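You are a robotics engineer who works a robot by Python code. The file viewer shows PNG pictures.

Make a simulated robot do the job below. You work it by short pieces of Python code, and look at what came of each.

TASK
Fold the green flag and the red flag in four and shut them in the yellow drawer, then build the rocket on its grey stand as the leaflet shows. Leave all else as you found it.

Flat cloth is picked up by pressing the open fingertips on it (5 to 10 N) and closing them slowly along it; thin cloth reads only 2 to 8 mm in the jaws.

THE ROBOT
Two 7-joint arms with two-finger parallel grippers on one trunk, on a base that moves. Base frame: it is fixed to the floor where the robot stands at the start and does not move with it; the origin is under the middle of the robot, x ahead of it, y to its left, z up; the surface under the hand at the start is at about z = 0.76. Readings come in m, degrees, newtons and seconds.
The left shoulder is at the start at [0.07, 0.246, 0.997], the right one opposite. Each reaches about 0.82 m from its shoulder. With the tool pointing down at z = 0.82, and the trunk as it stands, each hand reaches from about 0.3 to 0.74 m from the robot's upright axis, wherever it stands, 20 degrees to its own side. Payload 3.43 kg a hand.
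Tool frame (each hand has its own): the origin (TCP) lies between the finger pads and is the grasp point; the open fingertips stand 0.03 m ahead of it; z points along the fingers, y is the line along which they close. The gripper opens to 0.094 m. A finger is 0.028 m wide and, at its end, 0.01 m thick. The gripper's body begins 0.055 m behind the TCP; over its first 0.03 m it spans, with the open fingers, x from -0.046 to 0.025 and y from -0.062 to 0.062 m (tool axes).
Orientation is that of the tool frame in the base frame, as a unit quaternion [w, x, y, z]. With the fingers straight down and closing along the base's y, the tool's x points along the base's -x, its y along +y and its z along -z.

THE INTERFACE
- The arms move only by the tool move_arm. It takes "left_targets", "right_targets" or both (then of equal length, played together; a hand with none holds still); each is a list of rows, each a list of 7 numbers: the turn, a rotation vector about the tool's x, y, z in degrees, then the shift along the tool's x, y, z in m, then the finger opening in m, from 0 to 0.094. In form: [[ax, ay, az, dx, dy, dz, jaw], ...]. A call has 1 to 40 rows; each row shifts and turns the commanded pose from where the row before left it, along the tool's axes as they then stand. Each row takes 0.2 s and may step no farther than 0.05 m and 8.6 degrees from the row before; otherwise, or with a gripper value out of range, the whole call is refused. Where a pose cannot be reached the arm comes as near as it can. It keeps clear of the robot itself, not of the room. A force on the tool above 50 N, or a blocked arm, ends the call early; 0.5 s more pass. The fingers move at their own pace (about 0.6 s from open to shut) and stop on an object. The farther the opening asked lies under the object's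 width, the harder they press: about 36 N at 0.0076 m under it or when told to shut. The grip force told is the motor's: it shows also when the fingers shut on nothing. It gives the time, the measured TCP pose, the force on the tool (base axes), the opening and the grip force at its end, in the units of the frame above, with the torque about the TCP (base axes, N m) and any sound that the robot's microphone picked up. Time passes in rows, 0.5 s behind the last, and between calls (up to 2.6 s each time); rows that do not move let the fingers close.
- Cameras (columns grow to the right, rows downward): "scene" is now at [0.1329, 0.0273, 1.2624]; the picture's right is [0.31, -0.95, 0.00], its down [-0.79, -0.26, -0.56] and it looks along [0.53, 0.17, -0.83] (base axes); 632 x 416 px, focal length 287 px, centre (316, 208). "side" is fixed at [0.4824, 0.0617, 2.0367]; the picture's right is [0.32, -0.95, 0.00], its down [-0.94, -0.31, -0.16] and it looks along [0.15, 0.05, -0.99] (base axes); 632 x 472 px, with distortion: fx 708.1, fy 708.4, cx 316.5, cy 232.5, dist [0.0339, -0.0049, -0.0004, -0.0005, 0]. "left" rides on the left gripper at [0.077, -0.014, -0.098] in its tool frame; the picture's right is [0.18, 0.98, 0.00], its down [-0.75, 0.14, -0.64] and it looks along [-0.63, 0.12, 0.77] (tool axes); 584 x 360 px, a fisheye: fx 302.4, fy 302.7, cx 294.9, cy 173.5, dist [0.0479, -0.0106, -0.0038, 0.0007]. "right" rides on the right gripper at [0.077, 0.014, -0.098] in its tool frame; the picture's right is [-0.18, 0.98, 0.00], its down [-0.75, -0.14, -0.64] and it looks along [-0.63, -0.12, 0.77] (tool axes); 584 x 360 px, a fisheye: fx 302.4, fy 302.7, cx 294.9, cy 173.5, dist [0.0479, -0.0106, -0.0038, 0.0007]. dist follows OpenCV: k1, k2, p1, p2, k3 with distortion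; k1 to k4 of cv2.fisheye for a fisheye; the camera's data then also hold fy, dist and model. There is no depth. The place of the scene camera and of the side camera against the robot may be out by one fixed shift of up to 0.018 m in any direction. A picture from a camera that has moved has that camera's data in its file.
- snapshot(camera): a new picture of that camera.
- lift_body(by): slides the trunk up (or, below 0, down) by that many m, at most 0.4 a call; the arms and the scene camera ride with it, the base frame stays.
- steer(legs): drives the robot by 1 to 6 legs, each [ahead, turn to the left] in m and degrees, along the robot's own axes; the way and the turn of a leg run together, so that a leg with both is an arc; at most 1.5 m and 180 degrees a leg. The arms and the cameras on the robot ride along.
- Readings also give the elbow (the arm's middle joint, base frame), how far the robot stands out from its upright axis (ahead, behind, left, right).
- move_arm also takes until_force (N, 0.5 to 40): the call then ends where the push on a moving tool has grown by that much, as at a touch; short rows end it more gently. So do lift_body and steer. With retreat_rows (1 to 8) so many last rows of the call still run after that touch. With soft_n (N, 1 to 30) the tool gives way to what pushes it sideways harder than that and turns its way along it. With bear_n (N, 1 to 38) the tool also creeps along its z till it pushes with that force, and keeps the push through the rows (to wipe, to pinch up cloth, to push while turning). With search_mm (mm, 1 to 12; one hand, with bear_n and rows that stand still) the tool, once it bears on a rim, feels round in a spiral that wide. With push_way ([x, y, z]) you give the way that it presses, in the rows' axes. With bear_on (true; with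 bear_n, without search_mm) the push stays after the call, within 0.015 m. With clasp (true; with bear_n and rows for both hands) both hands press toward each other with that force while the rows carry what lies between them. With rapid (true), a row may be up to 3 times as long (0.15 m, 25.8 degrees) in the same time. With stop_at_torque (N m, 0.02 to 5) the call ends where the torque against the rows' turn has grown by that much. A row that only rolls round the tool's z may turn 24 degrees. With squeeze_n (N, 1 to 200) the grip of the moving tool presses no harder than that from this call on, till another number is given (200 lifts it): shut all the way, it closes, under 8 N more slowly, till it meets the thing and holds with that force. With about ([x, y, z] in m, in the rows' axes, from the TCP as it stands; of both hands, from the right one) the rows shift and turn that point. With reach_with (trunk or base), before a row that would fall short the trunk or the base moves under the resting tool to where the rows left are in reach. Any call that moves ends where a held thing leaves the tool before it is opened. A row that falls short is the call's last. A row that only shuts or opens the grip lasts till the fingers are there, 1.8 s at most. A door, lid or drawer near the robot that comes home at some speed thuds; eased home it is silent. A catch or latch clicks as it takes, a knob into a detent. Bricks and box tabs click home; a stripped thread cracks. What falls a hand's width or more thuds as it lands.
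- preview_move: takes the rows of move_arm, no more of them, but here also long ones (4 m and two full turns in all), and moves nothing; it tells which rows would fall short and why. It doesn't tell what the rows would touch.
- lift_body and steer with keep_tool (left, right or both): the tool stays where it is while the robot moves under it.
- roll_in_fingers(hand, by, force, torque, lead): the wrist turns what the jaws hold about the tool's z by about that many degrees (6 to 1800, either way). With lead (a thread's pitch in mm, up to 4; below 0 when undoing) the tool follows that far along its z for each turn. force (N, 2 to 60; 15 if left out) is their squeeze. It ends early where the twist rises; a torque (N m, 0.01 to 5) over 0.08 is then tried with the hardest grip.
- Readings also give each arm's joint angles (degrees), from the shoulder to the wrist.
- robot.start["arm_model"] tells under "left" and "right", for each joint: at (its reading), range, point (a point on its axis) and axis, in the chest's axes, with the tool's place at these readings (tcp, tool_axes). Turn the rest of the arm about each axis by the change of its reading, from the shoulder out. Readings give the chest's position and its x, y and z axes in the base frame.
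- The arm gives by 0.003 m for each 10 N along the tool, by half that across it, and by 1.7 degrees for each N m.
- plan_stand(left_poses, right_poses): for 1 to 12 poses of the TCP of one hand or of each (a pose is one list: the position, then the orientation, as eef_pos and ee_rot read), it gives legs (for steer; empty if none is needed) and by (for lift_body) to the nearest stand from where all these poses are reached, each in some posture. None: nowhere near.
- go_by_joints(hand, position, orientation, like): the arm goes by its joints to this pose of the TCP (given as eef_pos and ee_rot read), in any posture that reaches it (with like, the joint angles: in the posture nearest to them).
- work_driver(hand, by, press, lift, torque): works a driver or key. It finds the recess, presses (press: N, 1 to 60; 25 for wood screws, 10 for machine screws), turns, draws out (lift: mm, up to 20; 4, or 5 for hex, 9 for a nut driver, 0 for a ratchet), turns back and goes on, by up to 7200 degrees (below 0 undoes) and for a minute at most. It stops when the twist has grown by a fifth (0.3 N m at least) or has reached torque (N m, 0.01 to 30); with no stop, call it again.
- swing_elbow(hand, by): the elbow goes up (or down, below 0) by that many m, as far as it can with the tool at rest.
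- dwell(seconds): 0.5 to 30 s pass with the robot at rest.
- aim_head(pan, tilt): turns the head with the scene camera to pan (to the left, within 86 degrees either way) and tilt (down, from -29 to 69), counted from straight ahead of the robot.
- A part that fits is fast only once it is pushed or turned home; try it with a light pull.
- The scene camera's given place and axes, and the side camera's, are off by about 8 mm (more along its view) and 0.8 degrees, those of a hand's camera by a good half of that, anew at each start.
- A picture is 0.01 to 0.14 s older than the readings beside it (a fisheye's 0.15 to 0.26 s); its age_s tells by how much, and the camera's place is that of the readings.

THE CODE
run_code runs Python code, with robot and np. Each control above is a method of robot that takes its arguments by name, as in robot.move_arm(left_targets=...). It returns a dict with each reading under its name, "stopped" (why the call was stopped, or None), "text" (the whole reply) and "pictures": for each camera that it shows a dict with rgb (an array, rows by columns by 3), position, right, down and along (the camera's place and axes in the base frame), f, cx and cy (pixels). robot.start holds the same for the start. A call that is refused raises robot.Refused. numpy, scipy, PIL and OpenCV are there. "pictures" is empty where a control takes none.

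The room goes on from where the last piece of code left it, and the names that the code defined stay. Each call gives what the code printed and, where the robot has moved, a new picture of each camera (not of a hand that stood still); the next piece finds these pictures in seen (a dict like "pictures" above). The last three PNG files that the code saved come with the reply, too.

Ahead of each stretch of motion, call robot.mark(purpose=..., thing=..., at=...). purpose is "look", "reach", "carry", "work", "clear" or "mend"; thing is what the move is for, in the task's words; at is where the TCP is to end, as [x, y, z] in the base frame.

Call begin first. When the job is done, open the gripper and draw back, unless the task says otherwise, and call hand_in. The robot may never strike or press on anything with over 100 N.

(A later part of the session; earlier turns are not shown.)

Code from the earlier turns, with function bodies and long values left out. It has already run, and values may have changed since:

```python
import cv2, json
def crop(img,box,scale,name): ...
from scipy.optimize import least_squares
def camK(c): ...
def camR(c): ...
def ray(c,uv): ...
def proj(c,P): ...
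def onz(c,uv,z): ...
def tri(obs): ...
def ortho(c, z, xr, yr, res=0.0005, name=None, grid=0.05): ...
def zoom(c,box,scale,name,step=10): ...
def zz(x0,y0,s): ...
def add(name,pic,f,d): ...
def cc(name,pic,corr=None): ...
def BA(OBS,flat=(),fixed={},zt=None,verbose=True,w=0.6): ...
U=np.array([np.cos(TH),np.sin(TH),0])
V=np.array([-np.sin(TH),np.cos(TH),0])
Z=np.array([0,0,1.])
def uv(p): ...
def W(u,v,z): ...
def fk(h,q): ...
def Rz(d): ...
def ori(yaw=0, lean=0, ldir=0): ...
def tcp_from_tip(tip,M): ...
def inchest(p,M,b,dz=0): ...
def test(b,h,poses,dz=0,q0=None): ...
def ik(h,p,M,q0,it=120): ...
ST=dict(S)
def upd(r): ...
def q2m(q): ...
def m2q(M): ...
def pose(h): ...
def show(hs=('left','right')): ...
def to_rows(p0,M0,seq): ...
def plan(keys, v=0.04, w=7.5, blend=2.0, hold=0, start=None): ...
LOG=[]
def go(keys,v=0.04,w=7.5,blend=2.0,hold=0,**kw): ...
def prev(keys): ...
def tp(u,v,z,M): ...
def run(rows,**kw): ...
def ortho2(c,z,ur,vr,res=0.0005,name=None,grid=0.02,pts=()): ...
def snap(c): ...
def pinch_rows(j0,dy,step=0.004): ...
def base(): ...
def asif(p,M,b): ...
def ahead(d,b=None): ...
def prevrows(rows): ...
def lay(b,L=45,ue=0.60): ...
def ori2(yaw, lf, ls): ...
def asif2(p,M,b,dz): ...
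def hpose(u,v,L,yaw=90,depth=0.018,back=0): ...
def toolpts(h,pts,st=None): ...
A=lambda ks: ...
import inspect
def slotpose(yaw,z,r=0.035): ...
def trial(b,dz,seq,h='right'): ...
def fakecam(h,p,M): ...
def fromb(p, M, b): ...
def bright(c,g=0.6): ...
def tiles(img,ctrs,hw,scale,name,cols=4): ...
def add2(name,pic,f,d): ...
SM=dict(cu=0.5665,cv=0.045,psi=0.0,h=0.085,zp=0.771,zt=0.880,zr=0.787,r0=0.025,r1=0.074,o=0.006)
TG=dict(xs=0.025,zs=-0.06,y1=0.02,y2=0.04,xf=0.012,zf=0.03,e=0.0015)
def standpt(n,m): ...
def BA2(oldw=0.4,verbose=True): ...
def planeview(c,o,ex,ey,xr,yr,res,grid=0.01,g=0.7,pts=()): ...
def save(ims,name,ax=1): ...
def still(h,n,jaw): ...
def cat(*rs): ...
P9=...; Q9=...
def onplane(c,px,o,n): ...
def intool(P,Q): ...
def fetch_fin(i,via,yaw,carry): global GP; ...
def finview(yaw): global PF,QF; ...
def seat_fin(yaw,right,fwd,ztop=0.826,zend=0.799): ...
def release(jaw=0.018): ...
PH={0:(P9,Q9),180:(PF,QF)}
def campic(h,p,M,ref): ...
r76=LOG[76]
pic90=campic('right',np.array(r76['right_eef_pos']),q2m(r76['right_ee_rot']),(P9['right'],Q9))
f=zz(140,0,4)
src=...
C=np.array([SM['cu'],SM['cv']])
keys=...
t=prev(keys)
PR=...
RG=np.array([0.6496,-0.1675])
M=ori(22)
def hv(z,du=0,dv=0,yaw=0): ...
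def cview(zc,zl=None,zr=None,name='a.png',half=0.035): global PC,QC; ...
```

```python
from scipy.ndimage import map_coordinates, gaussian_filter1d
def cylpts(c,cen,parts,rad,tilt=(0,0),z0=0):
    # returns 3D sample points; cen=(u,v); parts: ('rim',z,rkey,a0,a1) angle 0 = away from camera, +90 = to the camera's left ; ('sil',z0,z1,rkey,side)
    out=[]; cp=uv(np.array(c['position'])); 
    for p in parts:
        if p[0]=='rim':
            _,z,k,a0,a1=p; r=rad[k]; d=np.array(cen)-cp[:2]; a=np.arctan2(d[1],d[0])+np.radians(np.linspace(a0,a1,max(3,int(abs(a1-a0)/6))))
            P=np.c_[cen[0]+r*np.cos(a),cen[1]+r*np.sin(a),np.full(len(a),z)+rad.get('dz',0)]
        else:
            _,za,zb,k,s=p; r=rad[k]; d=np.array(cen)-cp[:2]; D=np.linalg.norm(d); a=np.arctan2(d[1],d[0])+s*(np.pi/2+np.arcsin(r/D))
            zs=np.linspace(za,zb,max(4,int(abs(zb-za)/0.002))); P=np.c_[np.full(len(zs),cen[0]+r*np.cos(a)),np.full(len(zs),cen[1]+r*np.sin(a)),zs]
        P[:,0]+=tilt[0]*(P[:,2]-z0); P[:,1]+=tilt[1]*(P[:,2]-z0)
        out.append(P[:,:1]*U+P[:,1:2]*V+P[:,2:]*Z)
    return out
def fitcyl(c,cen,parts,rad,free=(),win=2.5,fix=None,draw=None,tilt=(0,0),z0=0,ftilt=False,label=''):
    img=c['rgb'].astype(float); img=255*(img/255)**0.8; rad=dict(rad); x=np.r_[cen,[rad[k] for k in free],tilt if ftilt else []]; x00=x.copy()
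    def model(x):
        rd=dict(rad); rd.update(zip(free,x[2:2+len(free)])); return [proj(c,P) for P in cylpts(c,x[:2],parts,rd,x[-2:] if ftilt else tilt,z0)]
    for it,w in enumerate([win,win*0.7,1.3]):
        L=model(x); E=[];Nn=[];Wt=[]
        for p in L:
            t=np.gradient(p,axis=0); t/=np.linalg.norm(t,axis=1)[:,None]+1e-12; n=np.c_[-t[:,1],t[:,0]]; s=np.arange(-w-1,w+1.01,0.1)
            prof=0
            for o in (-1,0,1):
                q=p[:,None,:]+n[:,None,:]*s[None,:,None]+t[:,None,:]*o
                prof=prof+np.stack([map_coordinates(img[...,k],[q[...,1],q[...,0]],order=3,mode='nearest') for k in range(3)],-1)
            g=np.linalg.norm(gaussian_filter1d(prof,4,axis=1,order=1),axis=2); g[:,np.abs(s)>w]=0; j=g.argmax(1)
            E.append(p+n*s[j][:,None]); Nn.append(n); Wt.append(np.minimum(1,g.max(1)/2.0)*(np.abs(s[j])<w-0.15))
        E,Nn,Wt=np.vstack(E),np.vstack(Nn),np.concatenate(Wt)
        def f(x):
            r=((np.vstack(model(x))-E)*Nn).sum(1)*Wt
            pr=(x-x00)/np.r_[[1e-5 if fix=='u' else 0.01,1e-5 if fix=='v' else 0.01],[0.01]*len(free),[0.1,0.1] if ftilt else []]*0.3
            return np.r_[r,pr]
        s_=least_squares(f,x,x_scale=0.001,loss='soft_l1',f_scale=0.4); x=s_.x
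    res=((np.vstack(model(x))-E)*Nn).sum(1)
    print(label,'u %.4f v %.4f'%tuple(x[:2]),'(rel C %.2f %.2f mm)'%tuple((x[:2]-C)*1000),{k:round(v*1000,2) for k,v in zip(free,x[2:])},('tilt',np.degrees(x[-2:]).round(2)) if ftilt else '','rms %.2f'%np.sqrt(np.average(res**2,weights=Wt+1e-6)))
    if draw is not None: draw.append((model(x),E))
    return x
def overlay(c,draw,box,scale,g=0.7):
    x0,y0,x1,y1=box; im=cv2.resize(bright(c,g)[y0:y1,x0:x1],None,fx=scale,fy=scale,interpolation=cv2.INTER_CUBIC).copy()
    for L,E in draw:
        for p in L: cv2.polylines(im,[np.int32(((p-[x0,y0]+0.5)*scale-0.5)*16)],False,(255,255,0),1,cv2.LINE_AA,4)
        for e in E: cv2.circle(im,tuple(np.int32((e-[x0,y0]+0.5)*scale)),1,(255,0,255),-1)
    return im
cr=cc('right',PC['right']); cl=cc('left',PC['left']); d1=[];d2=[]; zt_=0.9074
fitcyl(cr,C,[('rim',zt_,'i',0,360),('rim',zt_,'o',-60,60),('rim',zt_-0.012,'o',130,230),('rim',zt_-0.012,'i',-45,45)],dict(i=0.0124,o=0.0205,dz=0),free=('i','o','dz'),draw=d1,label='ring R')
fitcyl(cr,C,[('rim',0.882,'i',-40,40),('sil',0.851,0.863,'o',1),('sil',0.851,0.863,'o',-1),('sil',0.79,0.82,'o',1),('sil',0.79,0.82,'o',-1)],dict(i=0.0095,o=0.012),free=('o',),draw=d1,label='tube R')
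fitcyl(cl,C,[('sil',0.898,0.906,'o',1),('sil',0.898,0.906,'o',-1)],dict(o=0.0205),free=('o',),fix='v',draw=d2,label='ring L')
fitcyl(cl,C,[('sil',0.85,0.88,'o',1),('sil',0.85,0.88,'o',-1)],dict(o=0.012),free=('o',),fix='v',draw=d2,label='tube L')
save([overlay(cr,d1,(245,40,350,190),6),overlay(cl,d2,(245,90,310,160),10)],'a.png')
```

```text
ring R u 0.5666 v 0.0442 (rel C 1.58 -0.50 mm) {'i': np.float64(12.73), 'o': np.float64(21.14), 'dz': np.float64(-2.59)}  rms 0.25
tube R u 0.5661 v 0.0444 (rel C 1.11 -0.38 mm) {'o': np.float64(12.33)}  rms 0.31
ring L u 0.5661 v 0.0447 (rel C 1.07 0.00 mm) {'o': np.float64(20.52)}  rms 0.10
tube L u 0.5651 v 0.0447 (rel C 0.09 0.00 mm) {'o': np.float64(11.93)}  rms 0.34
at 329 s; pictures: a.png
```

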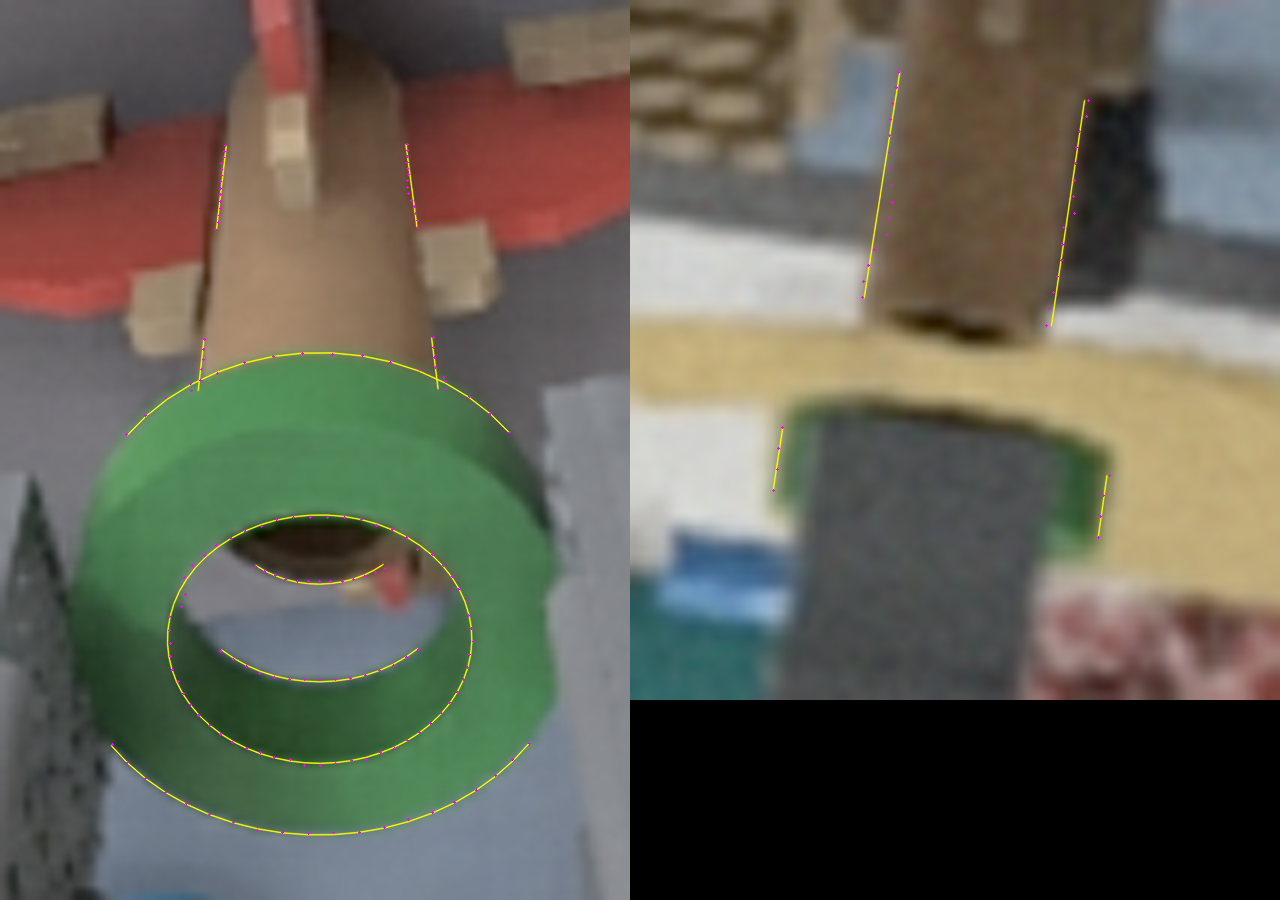

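```python
def lower(du,dv,z1,z2,yaw=0,force=5,v=0.004,jaw=0,**kw):
    r=go({'right':[(*hv(z1,du,dv,yaw),jaw),(*hv(z2,du,dv,yaw),jaw)]},v=[0.003,v],blend=0.6,until_force=force,**kw)
    p,M=pose('right'); d=uv(p+0.03*M[:,2])-[C[0],C[1],0]
    print('tip du %.4f dv %.4f z %.4f'%tuple(d),'axis',uv(M[:,2]),'F',uv(ST['right_wrist_force']).round(1),'T',uv(ST['right_wrist_torque']).round(2),'jaw',ST['right_opening'],'t',ST['t']); return r
r=lower(-0.0015,0.0002,0.893,0.844)
cview(0.882,zl=(0.82,0.91))
```

```text
>> stopped in row 6 (right hand): the force on the tool changed by as much as was asked; the commanded pose now lies on the row's line, as far along as the tool got
STOPPED stopped in row 6 (right hand): the force on the tool changed by as much as was asked; the commanded pose now lies on the row's line, as far along as the tool got
tip du -0.0012 dv 0.0002 z 0.8861 axis [-0.006   0.0002 -1.    ] F [-0.4  0.   0. ] T [ 0.01 -0.05  0.  ] jaw 0.0402 t 330.3
tip du -0.0012 dv 0.0002 z 0.8861 axis [-0.006   0.0002 -1.    ]
at 330 s; pictures: scene, right, side, a.png
```

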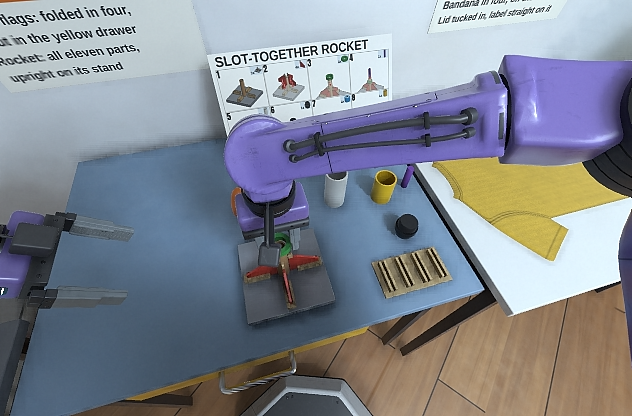

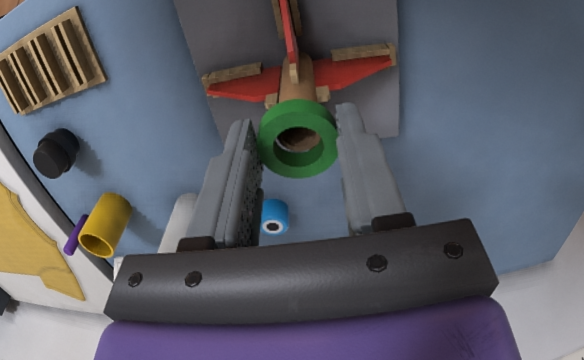

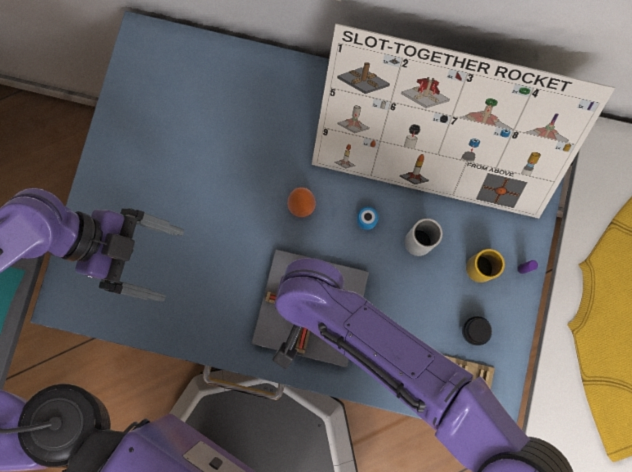

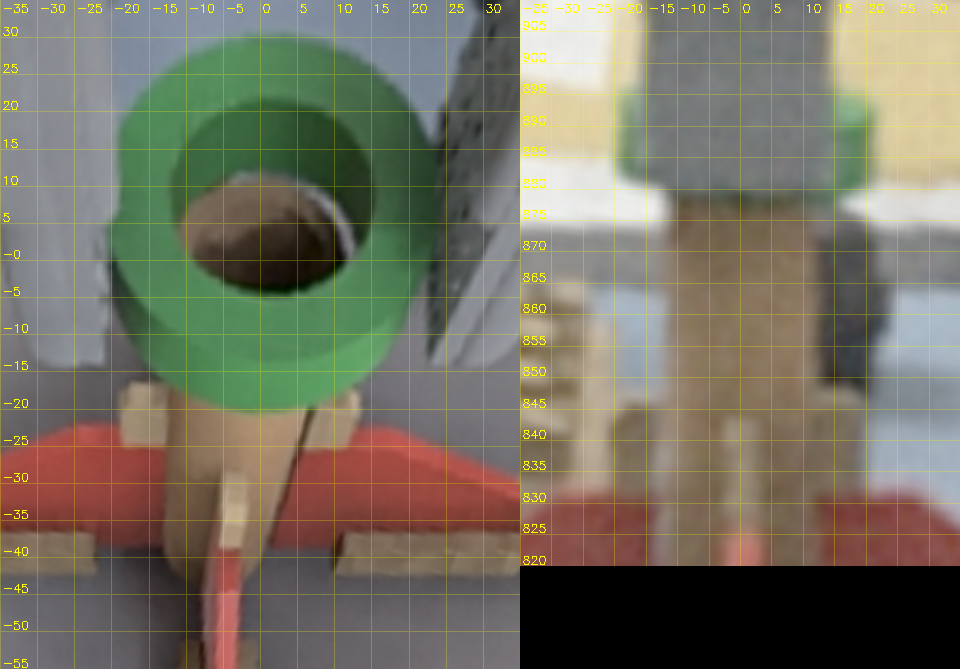

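```python
cr=cc('right',PC['right'])
save([planeview(cr,W(C[0],C[1],0.882),-V,U,(-0.016,0.018),(-0.008,0.018),0.00004,grid=0.002,g=0.8)],'a.png')
```

```text
at 330 s; pictures: a.png
```

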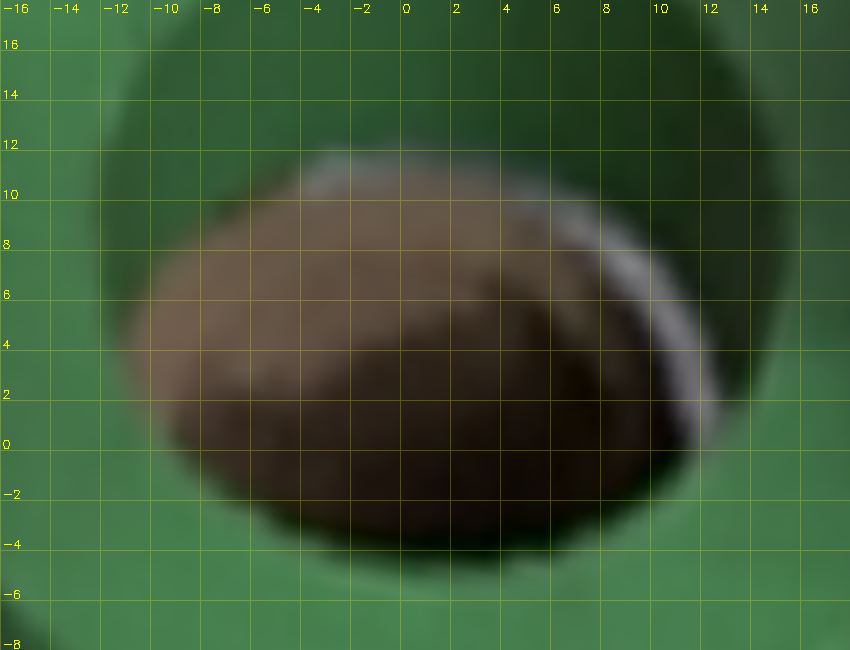

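```python
r=lower(-0.0019,0.0012,0.8862,0.844,force=6,v=0.0035)
cview(0.882,zl=(0.82,0.91))
```

```text
>> stopped in row 14 (right hand): the force on the tool changed by as much as was asked; the commanded pose now lies on the row's line, as far along as the tool got
STOPPED stopped in row 14 (right hand): the force on the tool changed by as much as was asked; the commanded pose now lies on the row's line, as far along as the tool got
tip du -0.0021 dv 0.0016 z 0.8516 axis [ 0.0039 -0.0021 -1.    ] F [ 0.3 -0.   1.8] T [-0.07 -0.    0.01] jaw 0.0402 t 333.7
tip du -0.0021 dv 0.0016 z 0.8516 axis [ 0.0039 -0.0021 -1.    ]
at 334 s; pictures: scene, right, side, a.png
```

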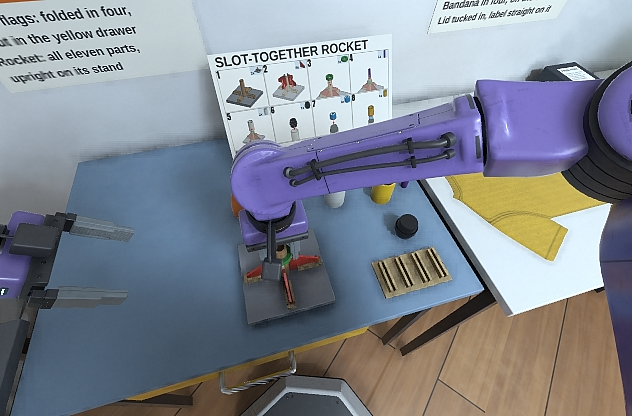

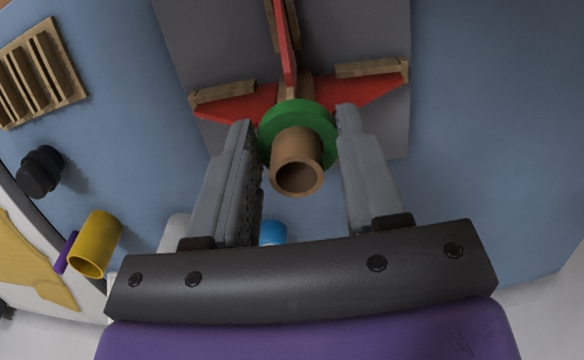

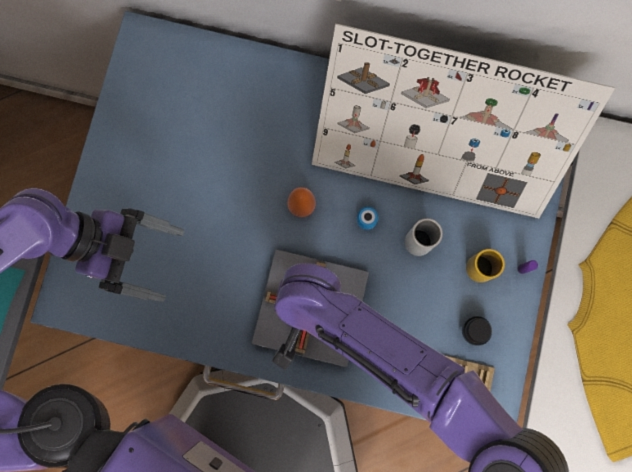

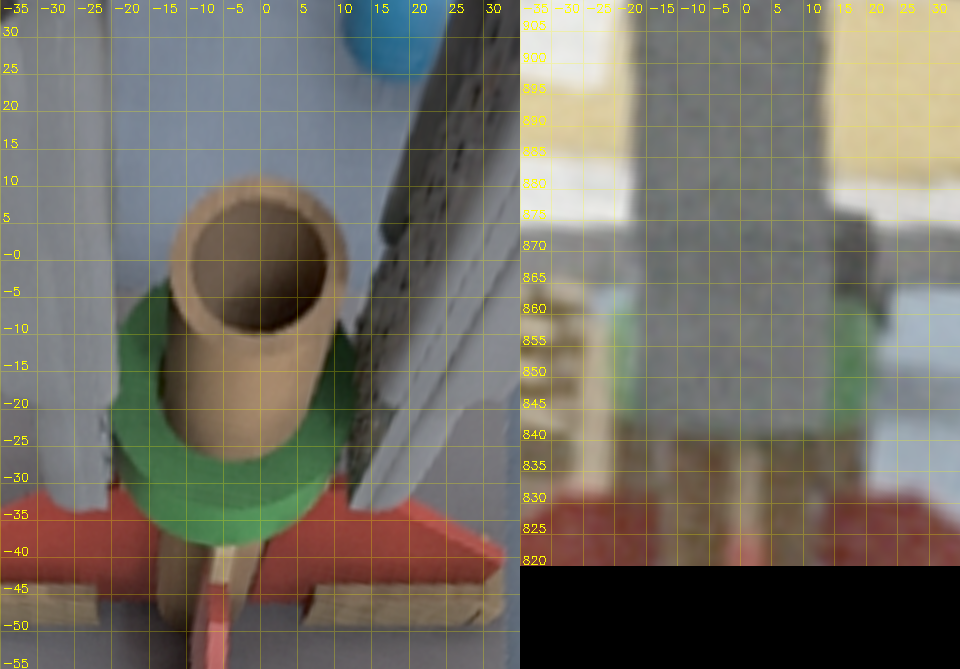

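```python
cr=cc('right',PR['right']); d1=[]
xr=fitcyl(cr,(0.7209,-0.3049),[('sil',0.77,0.82,'o',1),('sil',0.77,0.82,'o',-1),('rim',0.826,'o',-80,80),('rim',0.760,'o',110,250)],dict(o=0.008),free=('o',),draw=d1,label='rod',win=3.5)
xy=fitcyl(cr,(0.7047,-0.232),[('sil',0.78,0.825,'o',-1),('rim',0.829,'o',-100,-20),('rim',0.829,'i',-170,-20)],dict(o=0.025,i=0.022),free=('o','i'),draw=d1,label='yellow',win=3.5)
save([overlay(cr,d1,(45,110,230,260),5)],'b.png')
RD=xr[:2] if np.linalg.norm(xr[:2]-[0.7209,-0.3049])<0.004 else np.array([0.7209,-0.3049]); M=ori(0)
keys={'right':[(*hv(0.90,-0.002,0.0016),0.054),(*tp(0.60,-0.03,0.915,M),0.045),(*tp(0.70,-0.27,0.90,M),0.032),(*tp(*RD,0.872,M),0.032),(*tp(*RD,0.842,M),0.032)]}
t=prev(keys); print(t)
if 'every row' in t:
    robot.mark(purpose='clear',thing='green ring',at=list(keys['right'][0][0])); release(0.054)
    robot.mark(purpose='reach',thing='purple rod',at=list(tp(*RD,0.81,M)[0]))
    r=go(keys,v=[0.025,0.04,0.045,0.03,0.015],w=8,blend=1.5,hold=1); show(['right'])
    PD={c:snap(c) for c in ('left','right','scene')}; QD=pose('right'); cr=cc('right',PD['right']); d1=[]
    xr=fitcyl(cr,RD,[('sil',0.77,0.82,'o',1),('sil',0.77,0.82,'o',-1),('rim',0.826,'o',-80,80),('rim',0.760,'o',110,250)],dict(o=0.008),free=('o',),draw=d1,label='rod',win=3.5)
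    save([overlay(cr,d1,(240,40,350,170),6),planeview(cc('left',PD['left']),W(C[0],C[1],0),U,Z,(-0.05,0.05),(0.79,0.90),0.00015,g=0.5)],'a.png')
```

```text
rod u 0.7186 v -0.3041 (rel C 153.59 -348.87 mm) {'o': np.float64(8.21)}  rms 0.47
yellow u 0.7022 v -0.2316 (rel C 137.19 -276.31 mm) {'o': np.float64(24.97), 'i': np.float64(21.6)}  rms 0.16
every row is in reach
  >> left_mean force: [2.06, -2.27, 1.18] | right_mean force: [0.13, 0.04, 0.93]
right uvz [ 0.7179 -0.3052  0.871 ] tip [ 0.7178 -0.305   0.841 ] z [-0.0038  0.0062 -1.    ] y [0.0047 1.     0.0061] F [-0.2  0.5  0.4] T [-0.07 -0.03  0.  ] jaw 0.0333 0.1 q [100.1, 23.7, 66.2, 57.0, -42.4, -94.6, 38.4] elb [ 0.3882 -0.3339  1.116 ]
t 337.5 stopped None base [0.17, 0.1147, -15.6] chest z 1.0794
rod u 0.7192 v -0.3038 (rel C 154.16 -348.58 mm) {'o': np.float64(8.16)}  rms 0.49
at 338 s; pictures: scene, right, side, b.png, a.png
```

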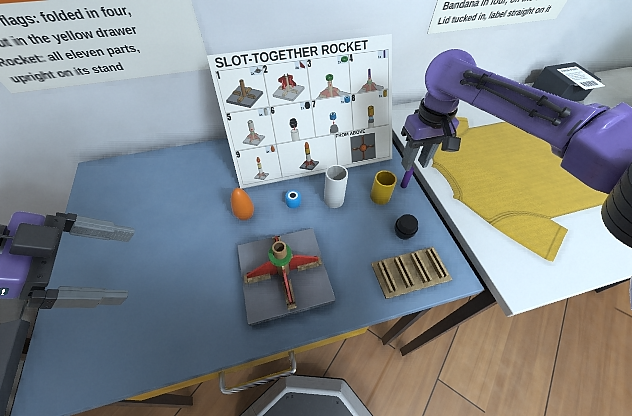

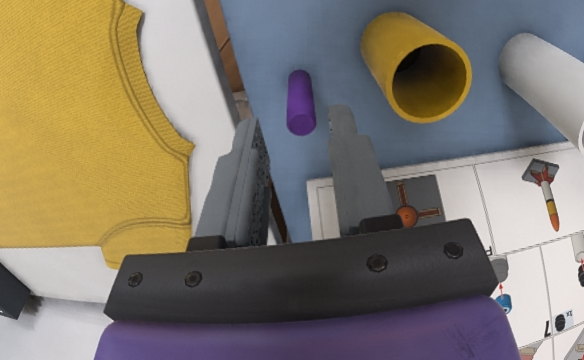

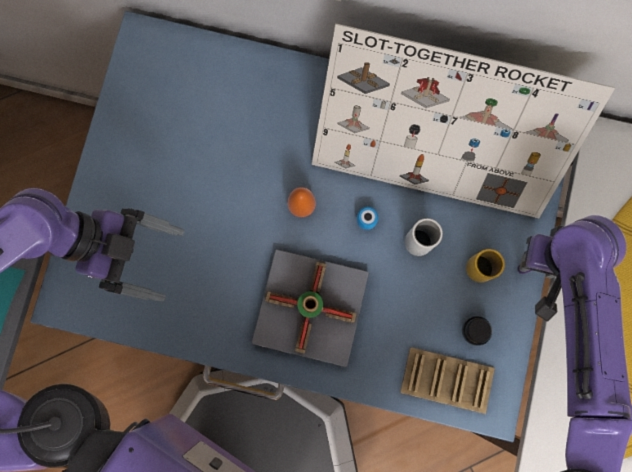

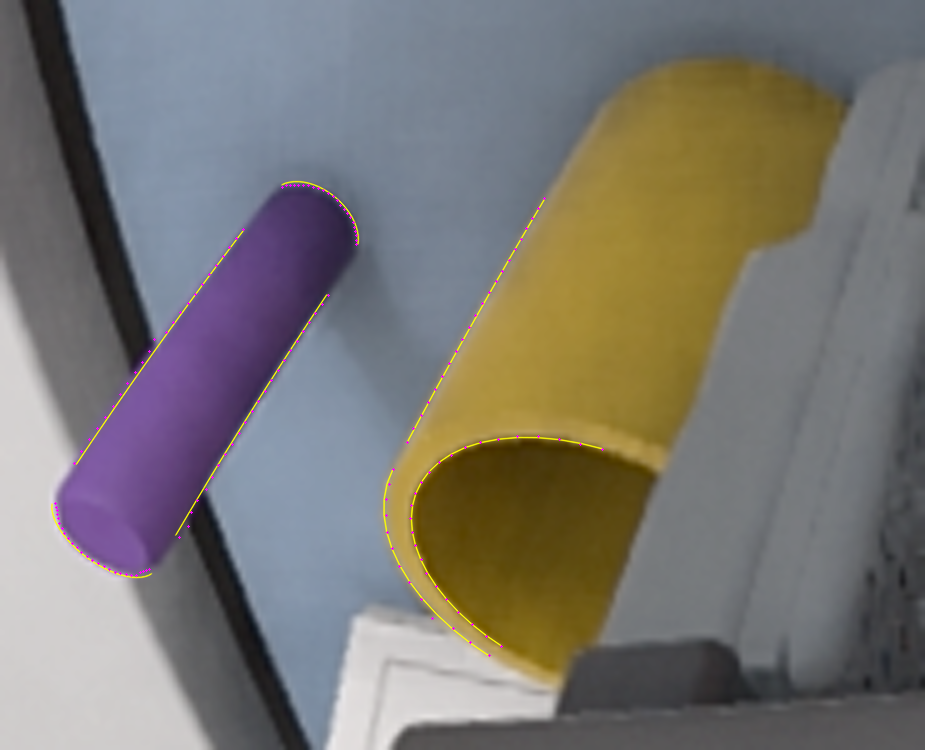

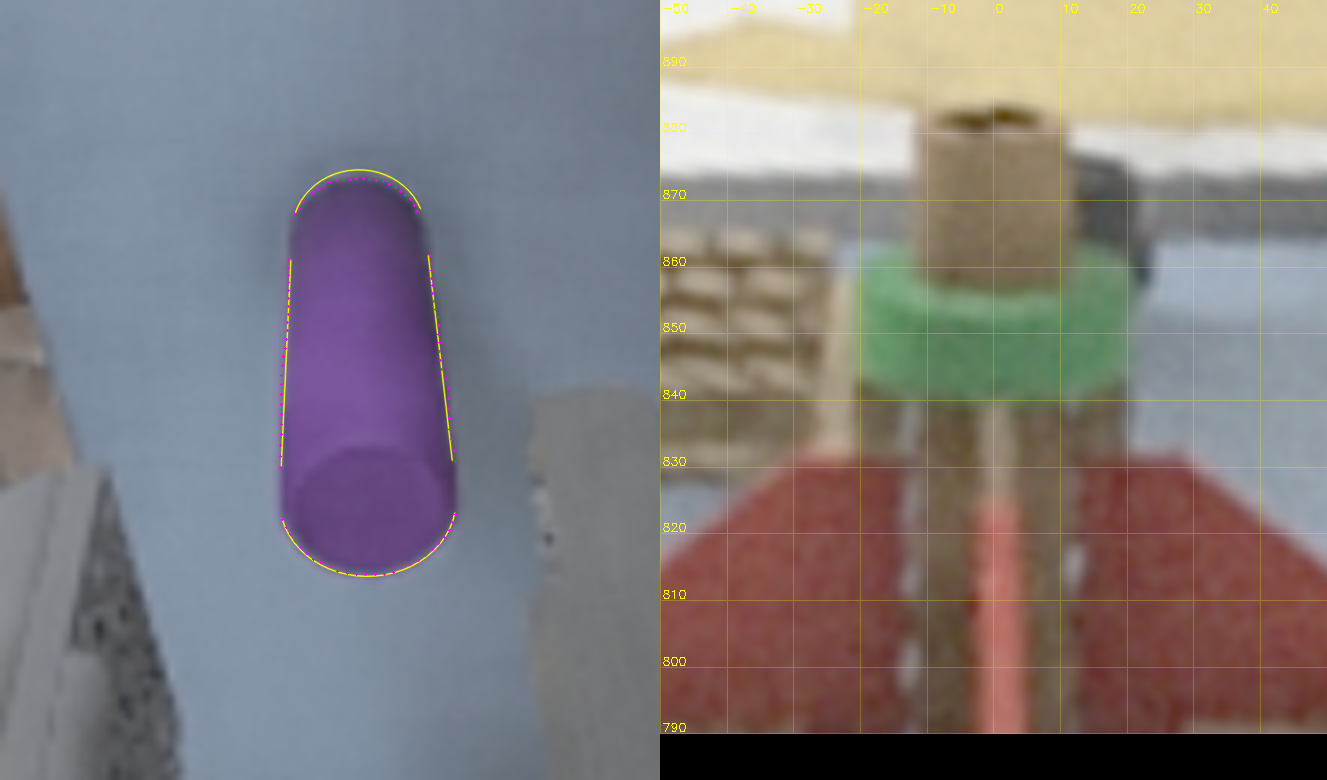

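```python
RD=np.array([0.7195,-0.3036]); M=ori(0)
r=go({'right':[(*tp(*RD,0.810,M),0.028)]},v=0.012,blend=1.2,hold=1); show(['right'])
r=run(still('right',1,0.0)); show(['right']); GP=pose('right')
if 0.012<ST['right_opening']<0.02:
    robot.mark(purpose='carry',thing='purple rod',at=list(hv(0.885)[0]))
    r=go({'right':[(*tp(0.717,-0.303,0.895,M),0),(*tp(0.66,-0.20,0.95,M),0),(*hv(0.962,0.002,-0.01),0),(*hv(0.942,-0.001,0.001),0)]},v=[0.03,0.04,0.045,0.012],hold=1); show(['right'])
    cview(0.882,zl=(0.85,0.95),zr=0.892,half=0.025)
```

```text
right uvz [ 0.7194 -0.3039  0.8401] tip [ 0.7194 -0.3041  0.8101] z [-0.0002 -0.006  -1.    ] y [-0.0033  1.     -0.006 ] F [-0.3 -0.2  0.4] T [ 0.02 -0.03  0.03] jaw 0.0273 0.0 q [97.6, 22.7, 64.7, 56.2, -44.9, -90.3, 36.4] elb [ 0.3925 -0.3302  1.104 ]
t 338.9 stopped None base [0.17, 0.1147, -15.6] chest z 1.0794
  >> left_mean force: [2.16, -2.48, 1.02] | right_mean force: [-0.12, -0.23, 0.58]
right uvz [ 0.7195 -0.3038  0.8401] tip [ 0.7195 -0.304   0.8101] z [-0.0002 -0.006  -1.    ] y [-0.0033  1.     -0.006 ] F [-0.1 -0.1  0.5] T [0.   0.01 0.03] jaw 0.0156 35.7 q [97.6, 22.6, 64.6, 56.1, -44.9, -90.4, 36.4] elb [ 0.3934 -0.3303  1.103 ]
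t 339.4 stopped None base [0.17, 0.1147, -15.6] chest z 1.0794
right uvz [0.5645 0.0456 0.9721] tip [0.5646 0.0457 0.9421] z [ 0.0041  0.0018 -1.    ] y [0.0047 1.     0.0019] F [0.2 0.4 0.2] T [-0.04  0.04  0.  ] jaw 0.0156 35.8 q [125.7, 4.5, 71.9, 97.6, -29.7, -87.2, 88.1] elb [ 0.3908 -0.2318  1.241 ]
t 343.1 stopped None base [0.17, 0.1147, -15.6] chest z 1.0785
tip du -0.0004 dv 0.0009 z 0.9421 axis [ 0.0041  0.0018 -1.    ]
at 343 s; pictures: scene, right, side, a.png
```

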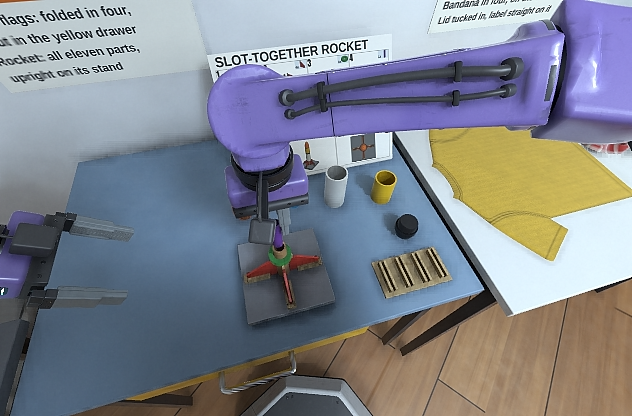

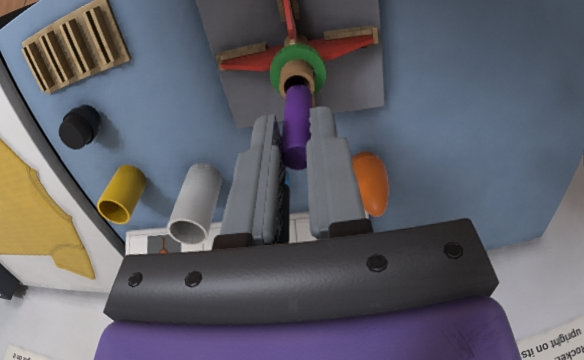

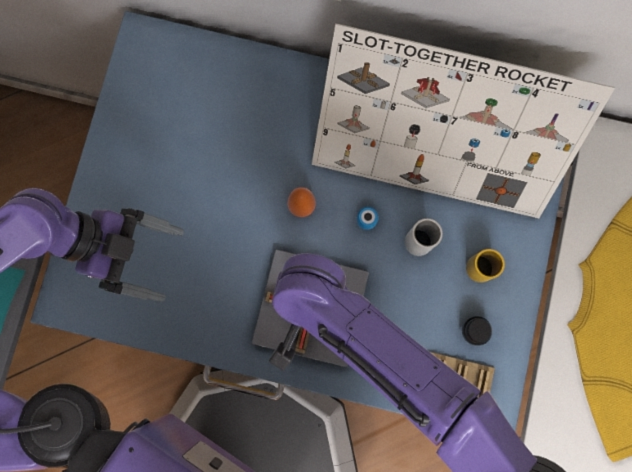

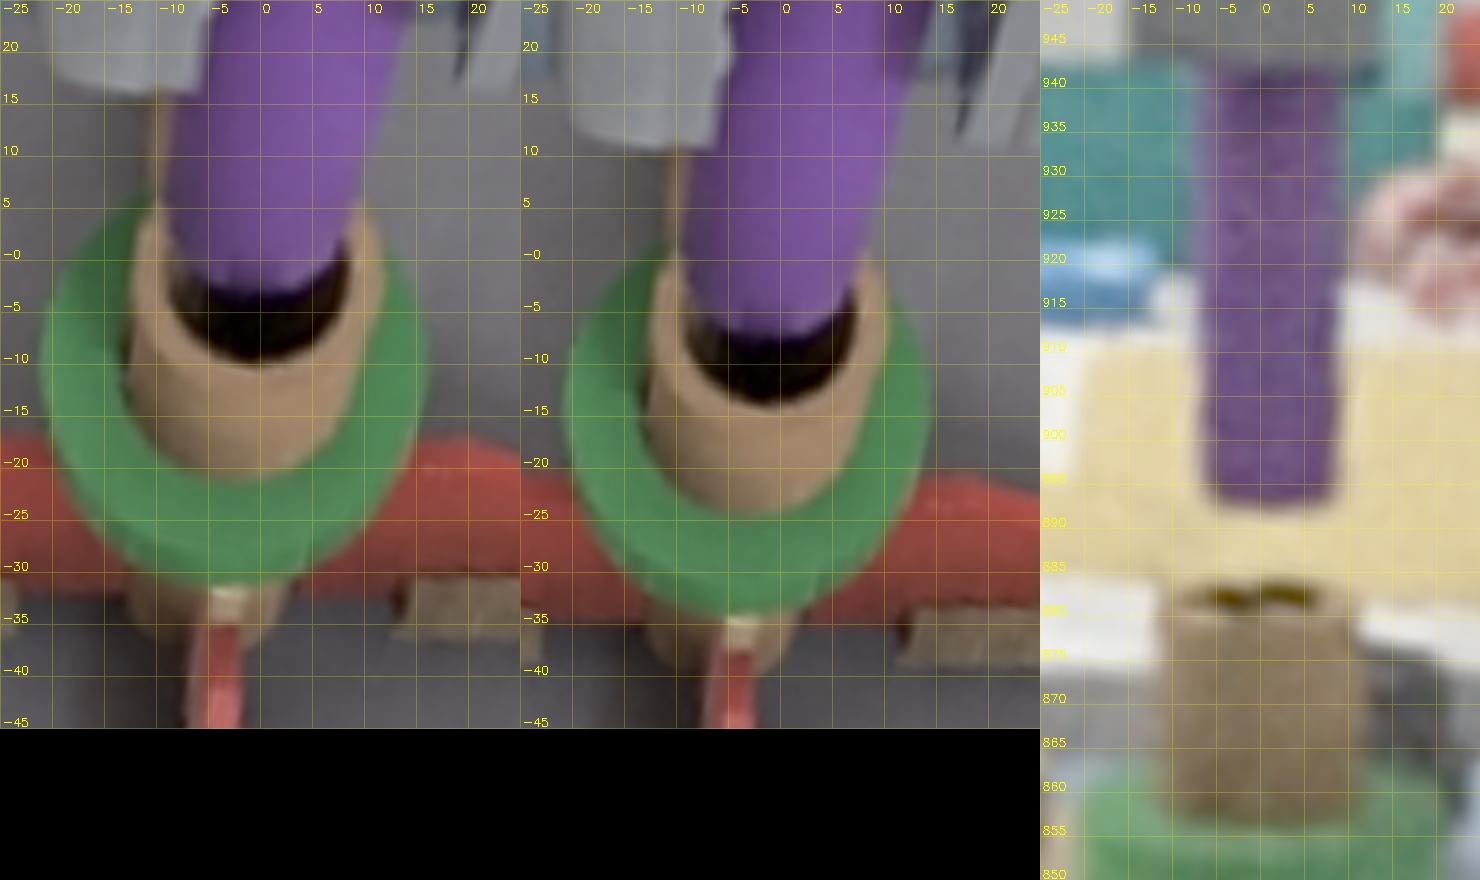

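```python
r=lower(-0.0016,0.0004,0.937,0.885,force=5,v=0.004)
cview(0.882,zl=(0.85,0.95),half=0.025)
```

```text
>> stopped in row 16 (right hand): the force on the tool changed by as much as was asked; the commanded pose now lies on the row's line, as far along as the tool got
STOPPED stopped in row 16 (right hand): the force on the tool changed by as much as was asked; the commanded pose now lies on the row's line, as far along as the tool got
tip du -0.0016 dv 0.0006 z 0.8882 axis [ 0.004  -0.0001 -1.    ] F [0.  0.  1.4] T [-0.03  0.01  0.03] jaw 0.0156 t 347.2
tip du -0.0016 dv 0.0006 z 0.8882 axis [ 0.004  -0.0001 -1.    ]
at 347 s; pictures: scene, right, side, a.png
```

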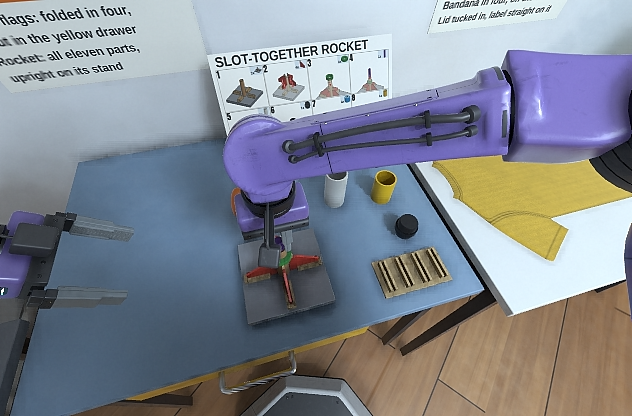

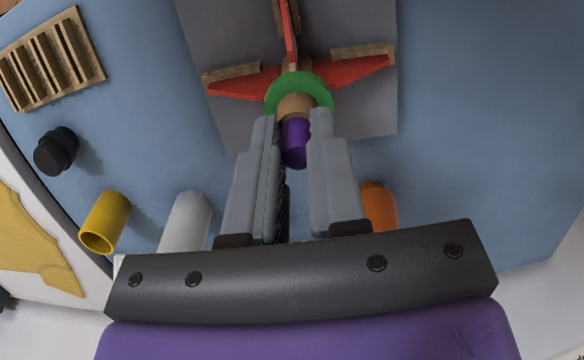

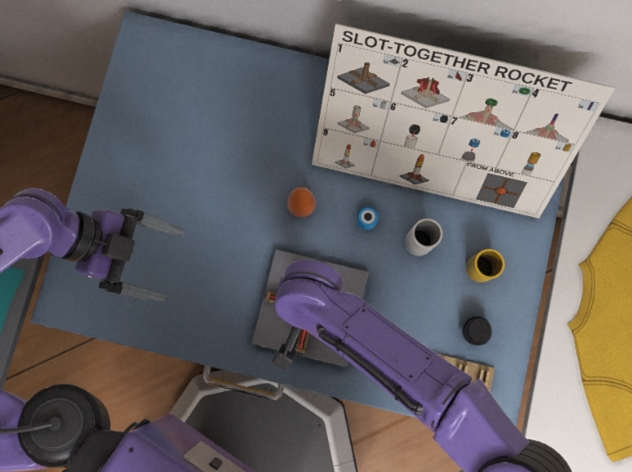

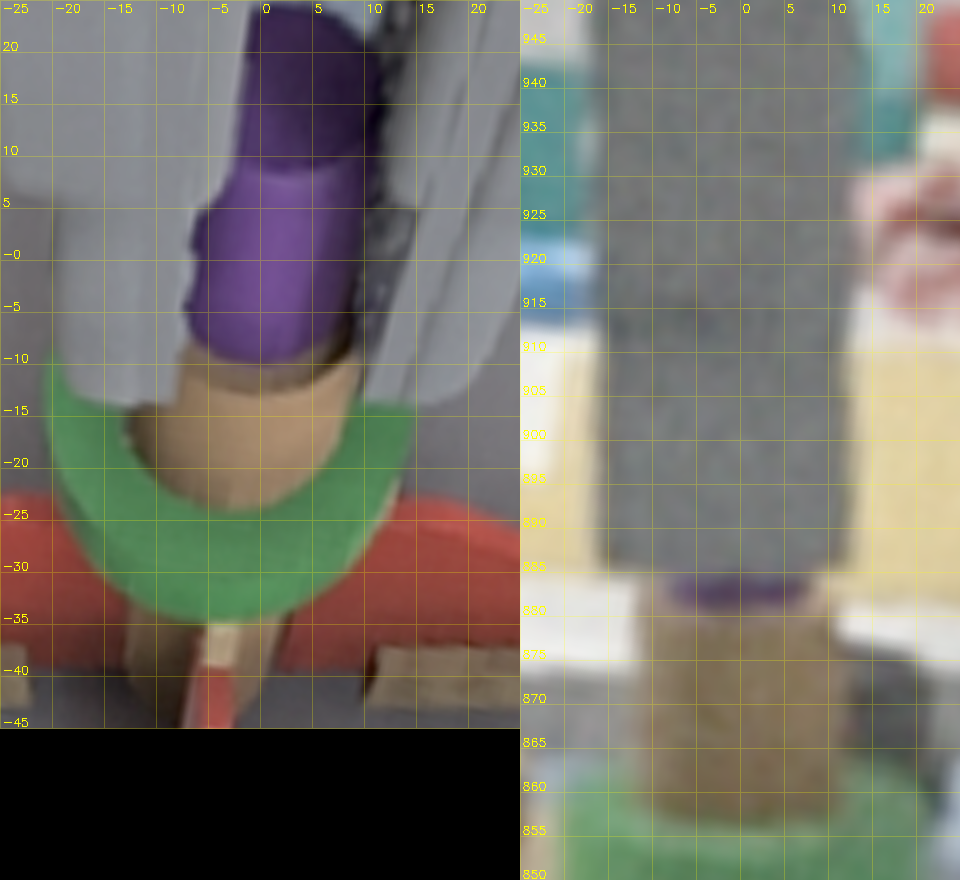

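```python
WT=np.array([0.7238,-0.1155]); M=ori(0)
keys={'right':[(*hv(0.925,-0.0016,0.0006),0.034),(*tp(0.62,-0.01,0.935,M),0.06),(*tp(*WT,0.90,M),0.068),(*tp(*WT,0.872,M),0.068)]}
t=prev(keys); print(t)
print(prev({'right':keys['right']+[tp(*WT,0.838,M),tp(*WT,0.95,M),hv(1.0),hv(0.91),hv(1.05)]}))
if 'every row' in t:
    robot.mark(purpose='clear',thing='purple rod',at=list(keys['right'][0][0])); release(0.032)
    robot.mark(purpose='reach',thing='white tube',at=list(tp(*WT,0.838,M)[0]))
    r=go(keys,v=[0.022,0.04,0.04,0.015],w=8,blend=1.5,hold=1); show(['right'])
    PW={c:snap(c) for c in ('left','right','scene')}; QW=pose('right'); cr=cc('right',PW['right']); d1=[]
    xw=fitcyl(cr,WT,[('rim',0.8577,'o',-180,180),('rim',0.8577,'i',-180,180),('sil',0.775,0.85,'o',1),('sil',0.775,0.85,'o',-1)],dict(o=0.025,i=0.0216),free=('o','i'),draw=d1,label='white',win=2.8)
    save([overlay(cr,d1,(230,20,370,190),5),planeview(cc('left',PW['left']),W(C[0],C[1],0),U,Z,(-0.05,0.05),(0.80,0.92),0.00015,g=0.5)],'a.png')
```

```text
every row is in reach
every row is in reach
  >> left_mean force: [2.18, -2.52, 0.75] | right_mean force: [0.12, 0.01, 0.69]
right uvz [ 0.7243 -0.1154  0.9017] tip [ 0.7241 -0.1154  0.8717] z [-0.0081 -0.0017 -1.    ] y [-0.0033  1.     -0.0017] F [-0.2  0.1  0.4] T [ 0.01 -0.01  0.02] jaw 0.0672 0.0 q [106.2, 6.2, 64.9, 62.0, -36.0, -94.1, 57.7] elb [ 0.4261 -0.2555  1.148 ]
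t 350.6 stopped None base [0.17, 0.1147, -15.6] chest z 1.0791
white u 0.7245 v -0.1148 (rel C 159.48 -159.52 mm) {'o': np.float64(25.16), 'i': np.float64(21.75)}  rms 0.23
at 351 s; pictures: scene, right, side, a.png
```

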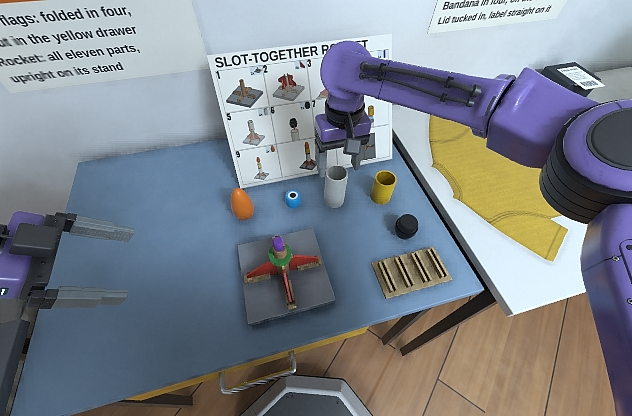

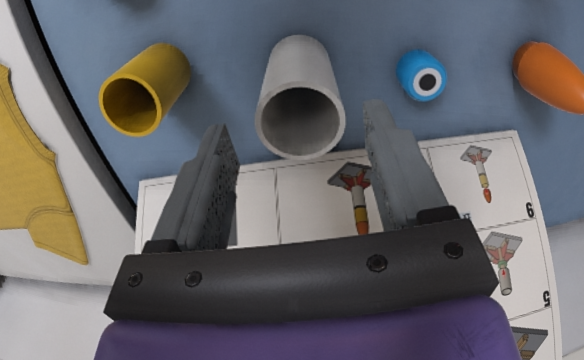

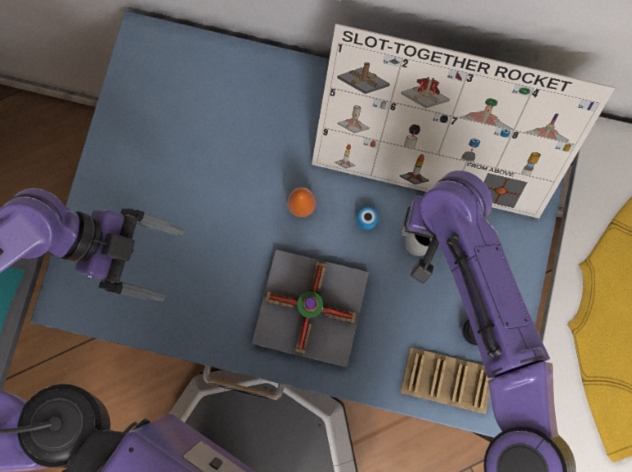

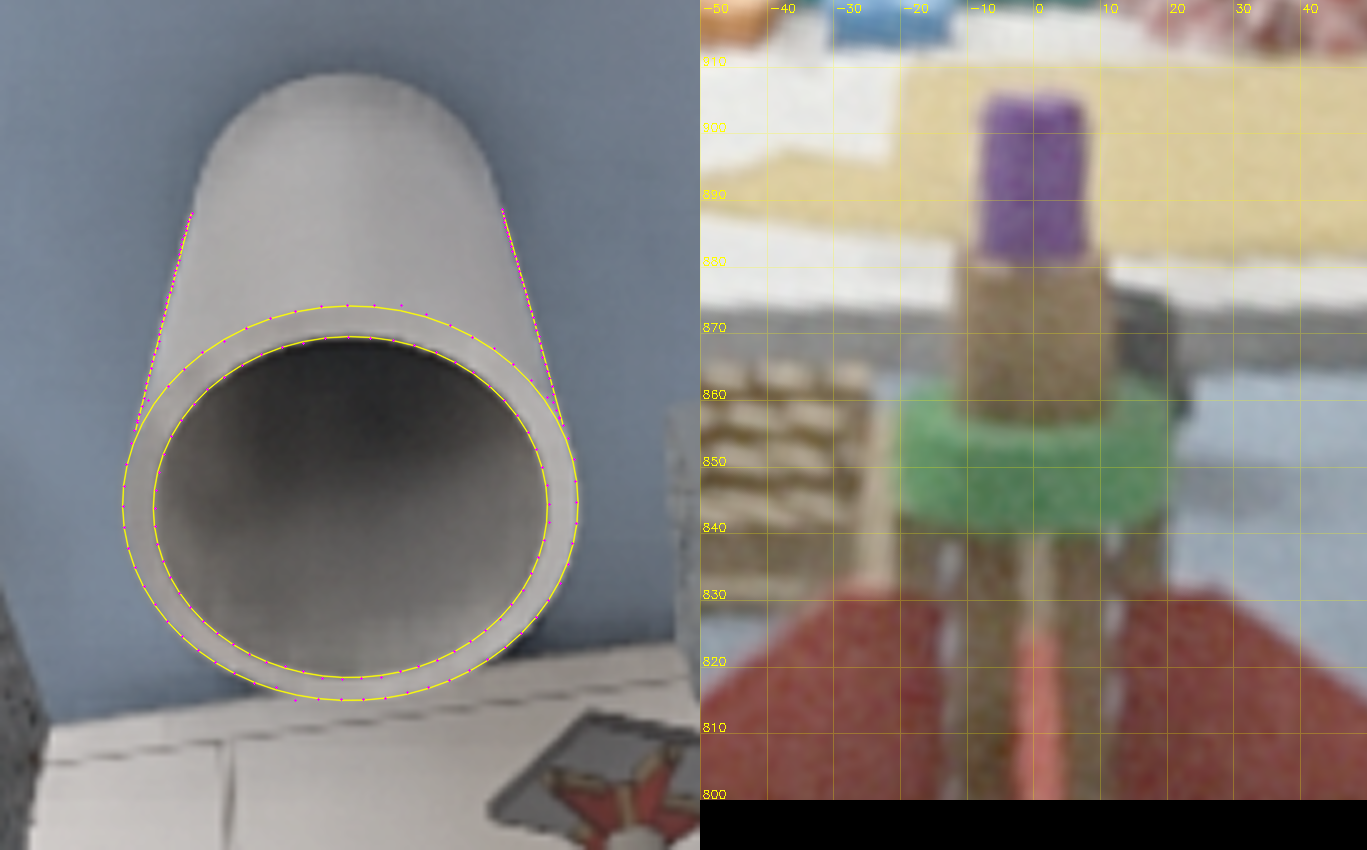

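```python
img=PW['right']['rgb']
a=cv2.resize(img[225:305,465:545],None,fx=8,fy=8,interpolation=cv2.INTER_CUBIC)[::-1,::-1]
b=cv2.resize(img[135:215,440:520],None,fx=8,fy=8,interpolation=cv2.INTER_CUBIC)[::-1,::-1]
save([a,b],'a.png')
a=cv2.resize(img[30:130,385:584],None,fx=6,fy=6,interpolation=cv2.INTER_CUBIC)[::-1,::-1]
save([a],'b.png')
img=PD['right']['rgb']
save([cv2.resize(img[150:330,380:584],None,fx=6,fy=6,interpolation=cv2.INTER_CUBIC)[::-1,::-1]],'c.png')
```

```text
at 351 s; pictures: a.png, b.png, c.png
```

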